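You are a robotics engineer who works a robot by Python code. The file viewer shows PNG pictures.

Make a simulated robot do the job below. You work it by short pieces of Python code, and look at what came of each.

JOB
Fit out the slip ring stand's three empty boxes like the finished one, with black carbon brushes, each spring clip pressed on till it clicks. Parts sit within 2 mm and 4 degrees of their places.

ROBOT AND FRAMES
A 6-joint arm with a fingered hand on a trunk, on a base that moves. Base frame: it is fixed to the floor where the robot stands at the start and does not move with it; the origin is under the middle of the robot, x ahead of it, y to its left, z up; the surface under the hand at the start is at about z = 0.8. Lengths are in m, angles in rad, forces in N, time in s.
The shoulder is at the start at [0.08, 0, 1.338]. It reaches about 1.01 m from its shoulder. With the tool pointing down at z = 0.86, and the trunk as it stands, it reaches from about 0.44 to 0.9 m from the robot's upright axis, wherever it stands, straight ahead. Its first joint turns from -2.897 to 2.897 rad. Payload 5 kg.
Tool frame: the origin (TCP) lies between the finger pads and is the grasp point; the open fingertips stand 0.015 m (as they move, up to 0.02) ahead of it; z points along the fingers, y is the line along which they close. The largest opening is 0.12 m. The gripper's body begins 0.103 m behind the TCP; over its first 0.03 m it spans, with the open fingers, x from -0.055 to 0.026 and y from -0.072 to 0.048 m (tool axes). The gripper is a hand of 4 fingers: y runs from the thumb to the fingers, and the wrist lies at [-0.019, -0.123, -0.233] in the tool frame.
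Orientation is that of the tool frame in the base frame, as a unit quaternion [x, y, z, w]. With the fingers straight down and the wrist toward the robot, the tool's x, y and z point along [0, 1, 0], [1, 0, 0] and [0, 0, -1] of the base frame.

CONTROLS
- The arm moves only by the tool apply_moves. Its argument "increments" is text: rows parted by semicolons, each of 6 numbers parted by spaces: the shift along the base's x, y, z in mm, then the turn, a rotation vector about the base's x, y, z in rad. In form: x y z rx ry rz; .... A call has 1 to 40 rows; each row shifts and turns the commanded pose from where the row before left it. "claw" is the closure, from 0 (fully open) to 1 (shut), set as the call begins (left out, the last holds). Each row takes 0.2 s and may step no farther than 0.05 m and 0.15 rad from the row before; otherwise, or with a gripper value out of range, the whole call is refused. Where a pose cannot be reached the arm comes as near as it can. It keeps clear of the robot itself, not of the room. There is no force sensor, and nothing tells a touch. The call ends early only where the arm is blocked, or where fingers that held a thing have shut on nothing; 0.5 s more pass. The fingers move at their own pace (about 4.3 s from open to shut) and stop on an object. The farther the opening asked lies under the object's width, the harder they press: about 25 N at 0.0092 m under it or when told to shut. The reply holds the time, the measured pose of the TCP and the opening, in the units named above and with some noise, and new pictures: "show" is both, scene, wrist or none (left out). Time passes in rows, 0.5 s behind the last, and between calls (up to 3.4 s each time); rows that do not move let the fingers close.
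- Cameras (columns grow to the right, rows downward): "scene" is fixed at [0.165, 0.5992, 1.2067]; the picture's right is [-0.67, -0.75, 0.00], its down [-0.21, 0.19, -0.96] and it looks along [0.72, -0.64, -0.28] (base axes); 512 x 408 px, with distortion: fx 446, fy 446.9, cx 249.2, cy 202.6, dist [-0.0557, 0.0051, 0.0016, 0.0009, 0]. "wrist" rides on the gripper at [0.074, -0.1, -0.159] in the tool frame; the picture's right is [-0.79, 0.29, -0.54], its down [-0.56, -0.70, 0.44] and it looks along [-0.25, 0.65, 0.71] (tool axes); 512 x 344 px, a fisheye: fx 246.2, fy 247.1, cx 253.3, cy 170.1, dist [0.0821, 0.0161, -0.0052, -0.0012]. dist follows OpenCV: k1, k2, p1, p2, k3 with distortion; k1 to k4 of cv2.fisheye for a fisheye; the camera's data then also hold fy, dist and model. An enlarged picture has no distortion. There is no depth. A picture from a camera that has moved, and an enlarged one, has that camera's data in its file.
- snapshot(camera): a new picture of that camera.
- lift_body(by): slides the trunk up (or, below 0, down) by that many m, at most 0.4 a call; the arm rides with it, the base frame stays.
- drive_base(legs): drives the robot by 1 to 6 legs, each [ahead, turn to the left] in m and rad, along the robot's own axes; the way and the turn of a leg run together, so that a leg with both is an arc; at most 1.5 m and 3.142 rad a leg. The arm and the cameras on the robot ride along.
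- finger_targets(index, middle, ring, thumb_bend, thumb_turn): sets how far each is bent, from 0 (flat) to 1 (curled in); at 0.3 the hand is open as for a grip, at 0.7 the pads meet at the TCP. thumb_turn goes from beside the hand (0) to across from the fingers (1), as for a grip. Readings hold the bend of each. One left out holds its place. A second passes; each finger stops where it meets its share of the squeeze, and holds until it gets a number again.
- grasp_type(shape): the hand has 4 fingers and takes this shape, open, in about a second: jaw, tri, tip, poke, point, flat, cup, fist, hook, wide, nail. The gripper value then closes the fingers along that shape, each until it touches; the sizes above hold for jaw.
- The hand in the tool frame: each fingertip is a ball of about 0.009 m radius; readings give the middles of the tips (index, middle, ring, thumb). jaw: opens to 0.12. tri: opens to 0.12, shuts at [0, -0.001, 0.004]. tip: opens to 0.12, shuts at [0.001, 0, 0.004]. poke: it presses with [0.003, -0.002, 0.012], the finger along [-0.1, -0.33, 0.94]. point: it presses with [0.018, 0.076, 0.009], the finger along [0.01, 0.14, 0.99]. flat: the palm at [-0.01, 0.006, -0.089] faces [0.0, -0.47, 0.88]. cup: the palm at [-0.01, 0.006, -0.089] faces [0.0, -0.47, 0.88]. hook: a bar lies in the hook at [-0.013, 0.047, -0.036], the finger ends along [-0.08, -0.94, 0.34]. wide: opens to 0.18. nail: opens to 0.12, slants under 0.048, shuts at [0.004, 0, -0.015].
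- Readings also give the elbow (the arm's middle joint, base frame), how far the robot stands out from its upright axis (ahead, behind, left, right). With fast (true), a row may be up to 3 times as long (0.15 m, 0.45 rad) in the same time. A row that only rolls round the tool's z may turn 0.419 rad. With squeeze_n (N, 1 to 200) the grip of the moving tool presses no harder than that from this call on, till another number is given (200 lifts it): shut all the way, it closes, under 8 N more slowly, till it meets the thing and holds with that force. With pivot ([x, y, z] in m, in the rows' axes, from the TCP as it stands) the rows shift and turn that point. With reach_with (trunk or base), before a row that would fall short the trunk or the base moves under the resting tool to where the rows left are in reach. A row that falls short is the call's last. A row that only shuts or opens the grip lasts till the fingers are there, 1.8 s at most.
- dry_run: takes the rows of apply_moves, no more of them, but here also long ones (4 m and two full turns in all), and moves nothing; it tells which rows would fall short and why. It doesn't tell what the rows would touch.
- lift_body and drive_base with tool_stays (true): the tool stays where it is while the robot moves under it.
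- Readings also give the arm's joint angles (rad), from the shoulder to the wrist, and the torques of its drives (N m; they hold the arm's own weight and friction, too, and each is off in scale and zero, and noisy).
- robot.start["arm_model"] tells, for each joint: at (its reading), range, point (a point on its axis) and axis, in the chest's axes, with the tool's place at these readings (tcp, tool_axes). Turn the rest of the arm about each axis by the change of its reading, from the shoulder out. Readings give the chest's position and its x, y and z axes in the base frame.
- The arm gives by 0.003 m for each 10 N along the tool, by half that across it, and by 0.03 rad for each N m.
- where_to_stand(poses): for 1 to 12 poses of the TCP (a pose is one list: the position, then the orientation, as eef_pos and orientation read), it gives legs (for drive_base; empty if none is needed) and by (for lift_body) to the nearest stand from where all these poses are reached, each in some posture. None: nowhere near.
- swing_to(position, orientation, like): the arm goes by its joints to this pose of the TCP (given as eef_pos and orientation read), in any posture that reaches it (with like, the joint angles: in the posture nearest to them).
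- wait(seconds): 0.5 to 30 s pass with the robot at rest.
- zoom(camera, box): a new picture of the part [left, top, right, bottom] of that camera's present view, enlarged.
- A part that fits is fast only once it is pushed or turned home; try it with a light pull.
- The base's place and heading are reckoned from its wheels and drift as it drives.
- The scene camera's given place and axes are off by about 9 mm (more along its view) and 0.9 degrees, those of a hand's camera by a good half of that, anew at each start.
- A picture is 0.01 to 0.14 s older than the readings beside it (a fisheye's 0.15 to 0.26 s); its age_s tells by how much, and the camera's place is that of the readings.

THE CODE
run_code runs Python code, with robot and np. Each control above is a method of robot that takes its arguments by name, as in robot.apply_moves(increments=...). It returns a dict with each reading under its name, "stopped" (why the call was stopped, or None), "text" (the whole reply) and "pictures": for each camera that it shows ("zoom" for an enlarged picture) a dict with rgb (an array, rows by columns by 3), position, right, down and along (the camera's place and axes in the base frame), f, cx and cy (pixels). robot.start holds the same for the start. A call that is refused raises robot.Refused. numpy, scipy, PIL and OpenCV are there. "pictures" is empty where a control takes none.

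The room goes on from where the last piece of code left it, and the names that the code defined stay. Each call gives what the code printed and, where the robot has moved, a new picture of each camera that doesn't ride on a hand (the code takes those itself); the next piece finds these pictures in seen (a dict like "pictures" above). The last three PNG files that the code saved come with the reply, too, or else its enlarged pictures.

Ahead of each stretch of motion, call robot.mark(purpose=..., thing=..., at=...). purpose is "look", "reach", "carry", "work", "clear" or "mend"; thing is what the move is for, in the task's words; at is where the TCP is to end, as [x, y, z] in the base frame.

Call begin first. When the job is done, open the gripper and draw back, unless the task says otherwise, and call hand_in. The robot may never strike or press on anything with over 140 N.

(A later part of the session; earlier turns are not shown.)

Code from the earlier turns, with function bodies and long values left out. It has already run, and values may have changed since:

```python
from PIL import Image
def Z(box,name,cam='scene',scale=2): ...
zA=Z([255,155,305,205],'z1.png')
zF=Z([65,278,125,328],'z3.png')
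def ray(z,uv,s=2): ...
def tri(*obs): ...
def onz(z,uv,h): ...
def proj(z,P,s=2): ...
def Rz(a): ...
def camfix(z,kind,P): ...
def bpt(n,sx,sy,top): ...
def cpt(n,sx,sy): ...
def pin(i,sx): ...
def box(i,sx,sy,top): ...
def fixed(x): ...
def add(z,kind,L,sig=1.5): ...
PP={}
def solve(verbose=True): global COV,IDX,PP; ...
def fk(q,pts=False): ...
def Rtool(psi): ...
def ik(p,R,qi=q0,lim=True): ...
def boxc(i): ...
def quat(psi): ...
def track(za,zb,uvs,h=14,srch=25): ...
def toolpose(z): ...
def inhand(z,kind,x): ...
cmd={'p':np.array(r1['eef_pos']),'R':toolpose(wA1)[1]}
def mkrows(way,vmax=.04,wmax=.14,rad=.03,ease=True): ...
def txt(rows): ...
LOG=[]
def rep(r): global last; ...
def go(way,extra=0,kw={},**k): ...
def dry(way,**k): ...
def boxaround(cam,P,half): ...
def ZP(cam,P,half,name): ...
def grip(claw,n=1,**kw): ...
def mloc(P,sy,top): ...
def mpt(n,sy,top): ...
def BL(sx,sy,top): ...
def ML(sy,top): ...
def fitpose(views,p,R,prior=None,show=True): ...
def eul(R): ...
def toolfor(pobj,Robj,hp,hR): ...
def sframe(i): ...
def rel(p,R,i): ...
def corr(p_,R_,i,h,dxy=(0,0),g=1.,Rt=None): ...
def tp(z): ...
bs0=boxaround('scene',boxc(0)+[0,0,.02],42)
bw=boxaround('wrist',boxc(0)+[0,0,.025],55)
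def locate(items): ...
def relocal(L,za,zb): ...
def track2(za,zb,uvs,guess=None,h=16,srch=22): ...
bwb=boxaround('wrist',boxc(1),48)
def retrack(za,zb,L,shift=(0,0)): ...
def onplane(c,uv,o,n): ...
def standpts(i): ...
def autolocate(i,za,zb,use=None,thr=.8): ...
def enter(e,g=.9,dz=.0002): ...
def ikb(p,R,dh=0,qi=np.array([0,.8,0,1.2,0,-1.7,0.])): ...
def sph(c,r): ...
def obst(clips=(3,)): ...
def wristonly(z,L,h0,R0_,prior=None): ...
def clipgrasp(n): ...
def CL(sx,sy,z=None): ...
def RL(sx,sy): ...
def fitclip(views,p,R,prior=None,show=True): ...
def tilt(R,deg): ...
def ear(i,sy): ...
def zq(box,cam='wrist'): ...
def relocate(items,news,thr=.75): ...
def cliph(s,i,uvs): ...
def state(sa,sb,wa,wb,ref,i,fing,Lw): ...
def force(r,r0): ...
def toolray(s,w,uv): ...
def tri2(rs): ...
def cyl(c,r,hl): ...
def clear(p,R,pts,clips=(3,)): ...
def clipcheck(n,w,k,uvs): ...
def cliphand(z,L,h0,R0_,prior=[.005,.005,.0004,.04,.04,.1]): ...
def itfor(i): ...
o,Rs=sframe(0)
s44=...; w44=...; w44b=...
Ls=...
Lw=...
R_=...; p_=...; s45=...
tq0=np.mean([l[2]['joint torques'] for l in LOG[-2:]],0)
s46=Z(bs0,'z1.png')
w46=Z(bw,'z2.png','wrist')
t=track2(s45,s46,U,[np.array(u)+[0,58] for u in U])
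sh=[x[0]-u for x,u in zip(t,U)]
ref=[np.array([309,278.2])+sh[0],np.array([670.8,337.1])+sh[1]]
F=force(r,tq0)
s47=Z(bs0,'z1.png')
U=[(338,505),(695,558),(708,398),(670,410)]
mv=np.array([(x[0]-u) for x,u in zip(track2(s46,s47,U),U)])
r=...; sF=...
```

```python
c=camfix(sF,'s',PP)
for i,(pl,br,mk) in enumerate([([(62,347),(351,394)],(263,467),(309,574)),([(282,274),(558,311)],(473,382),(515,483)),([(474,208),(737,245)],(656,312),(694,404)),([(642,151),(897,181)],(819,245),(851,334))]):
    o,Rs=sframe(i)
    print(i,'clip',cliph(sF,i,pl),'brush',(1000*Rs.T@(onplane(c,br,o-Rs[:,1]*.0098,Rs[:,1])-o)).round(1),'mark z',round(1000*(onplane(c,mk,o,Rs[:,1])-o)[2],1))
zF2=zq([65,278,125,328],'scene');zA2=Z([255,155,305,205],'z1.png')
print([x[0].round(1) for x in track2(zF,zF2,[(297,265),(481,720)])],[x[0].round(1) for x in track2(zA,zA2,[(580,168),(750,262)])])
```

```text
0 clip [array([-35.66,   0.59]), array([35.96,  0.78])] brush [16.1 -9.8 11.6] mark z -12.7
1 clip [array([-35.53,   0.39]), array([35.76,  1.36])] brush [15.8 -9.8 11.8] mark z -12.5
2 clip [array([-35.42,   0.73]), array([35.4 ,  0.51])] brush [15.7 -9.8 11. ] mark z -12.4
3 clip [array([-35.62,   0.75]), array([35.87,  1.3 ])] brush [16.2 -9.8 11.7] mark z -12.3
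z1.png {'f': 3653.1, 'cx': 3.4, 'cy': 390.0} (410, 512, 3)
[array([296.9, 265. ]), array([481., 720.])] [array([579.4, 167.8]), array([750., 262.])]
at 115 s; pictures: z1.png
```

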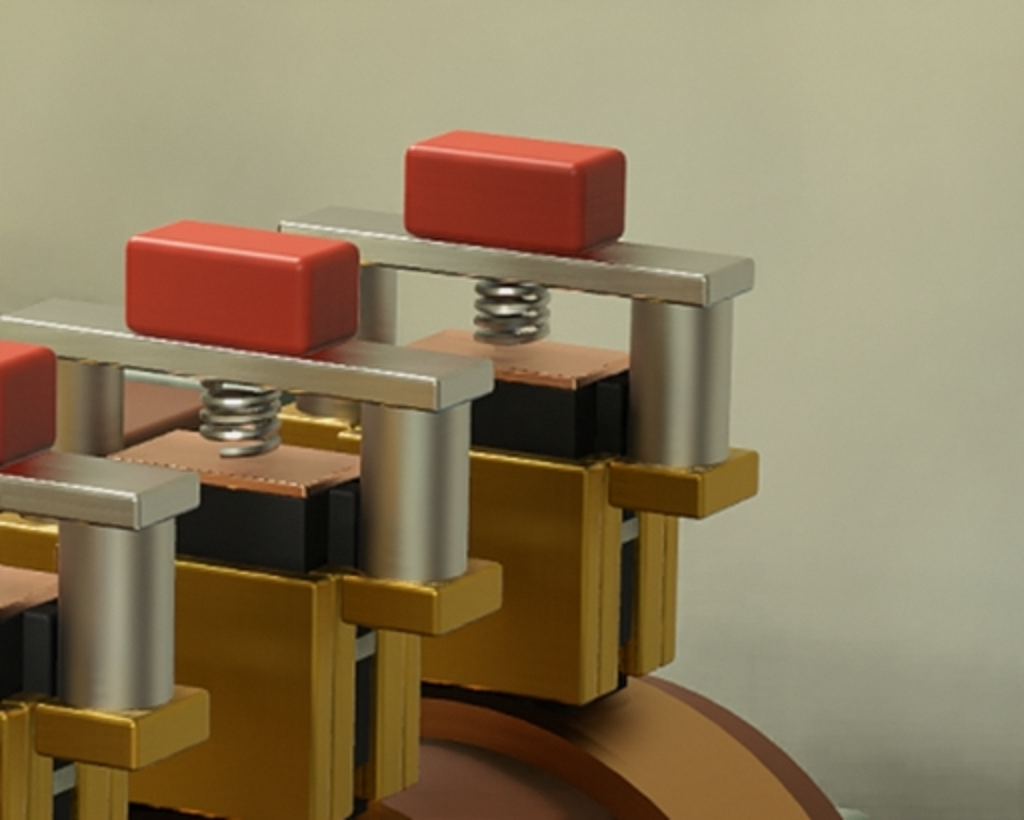

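Request:
hand_in()

```text
Handed in.
```

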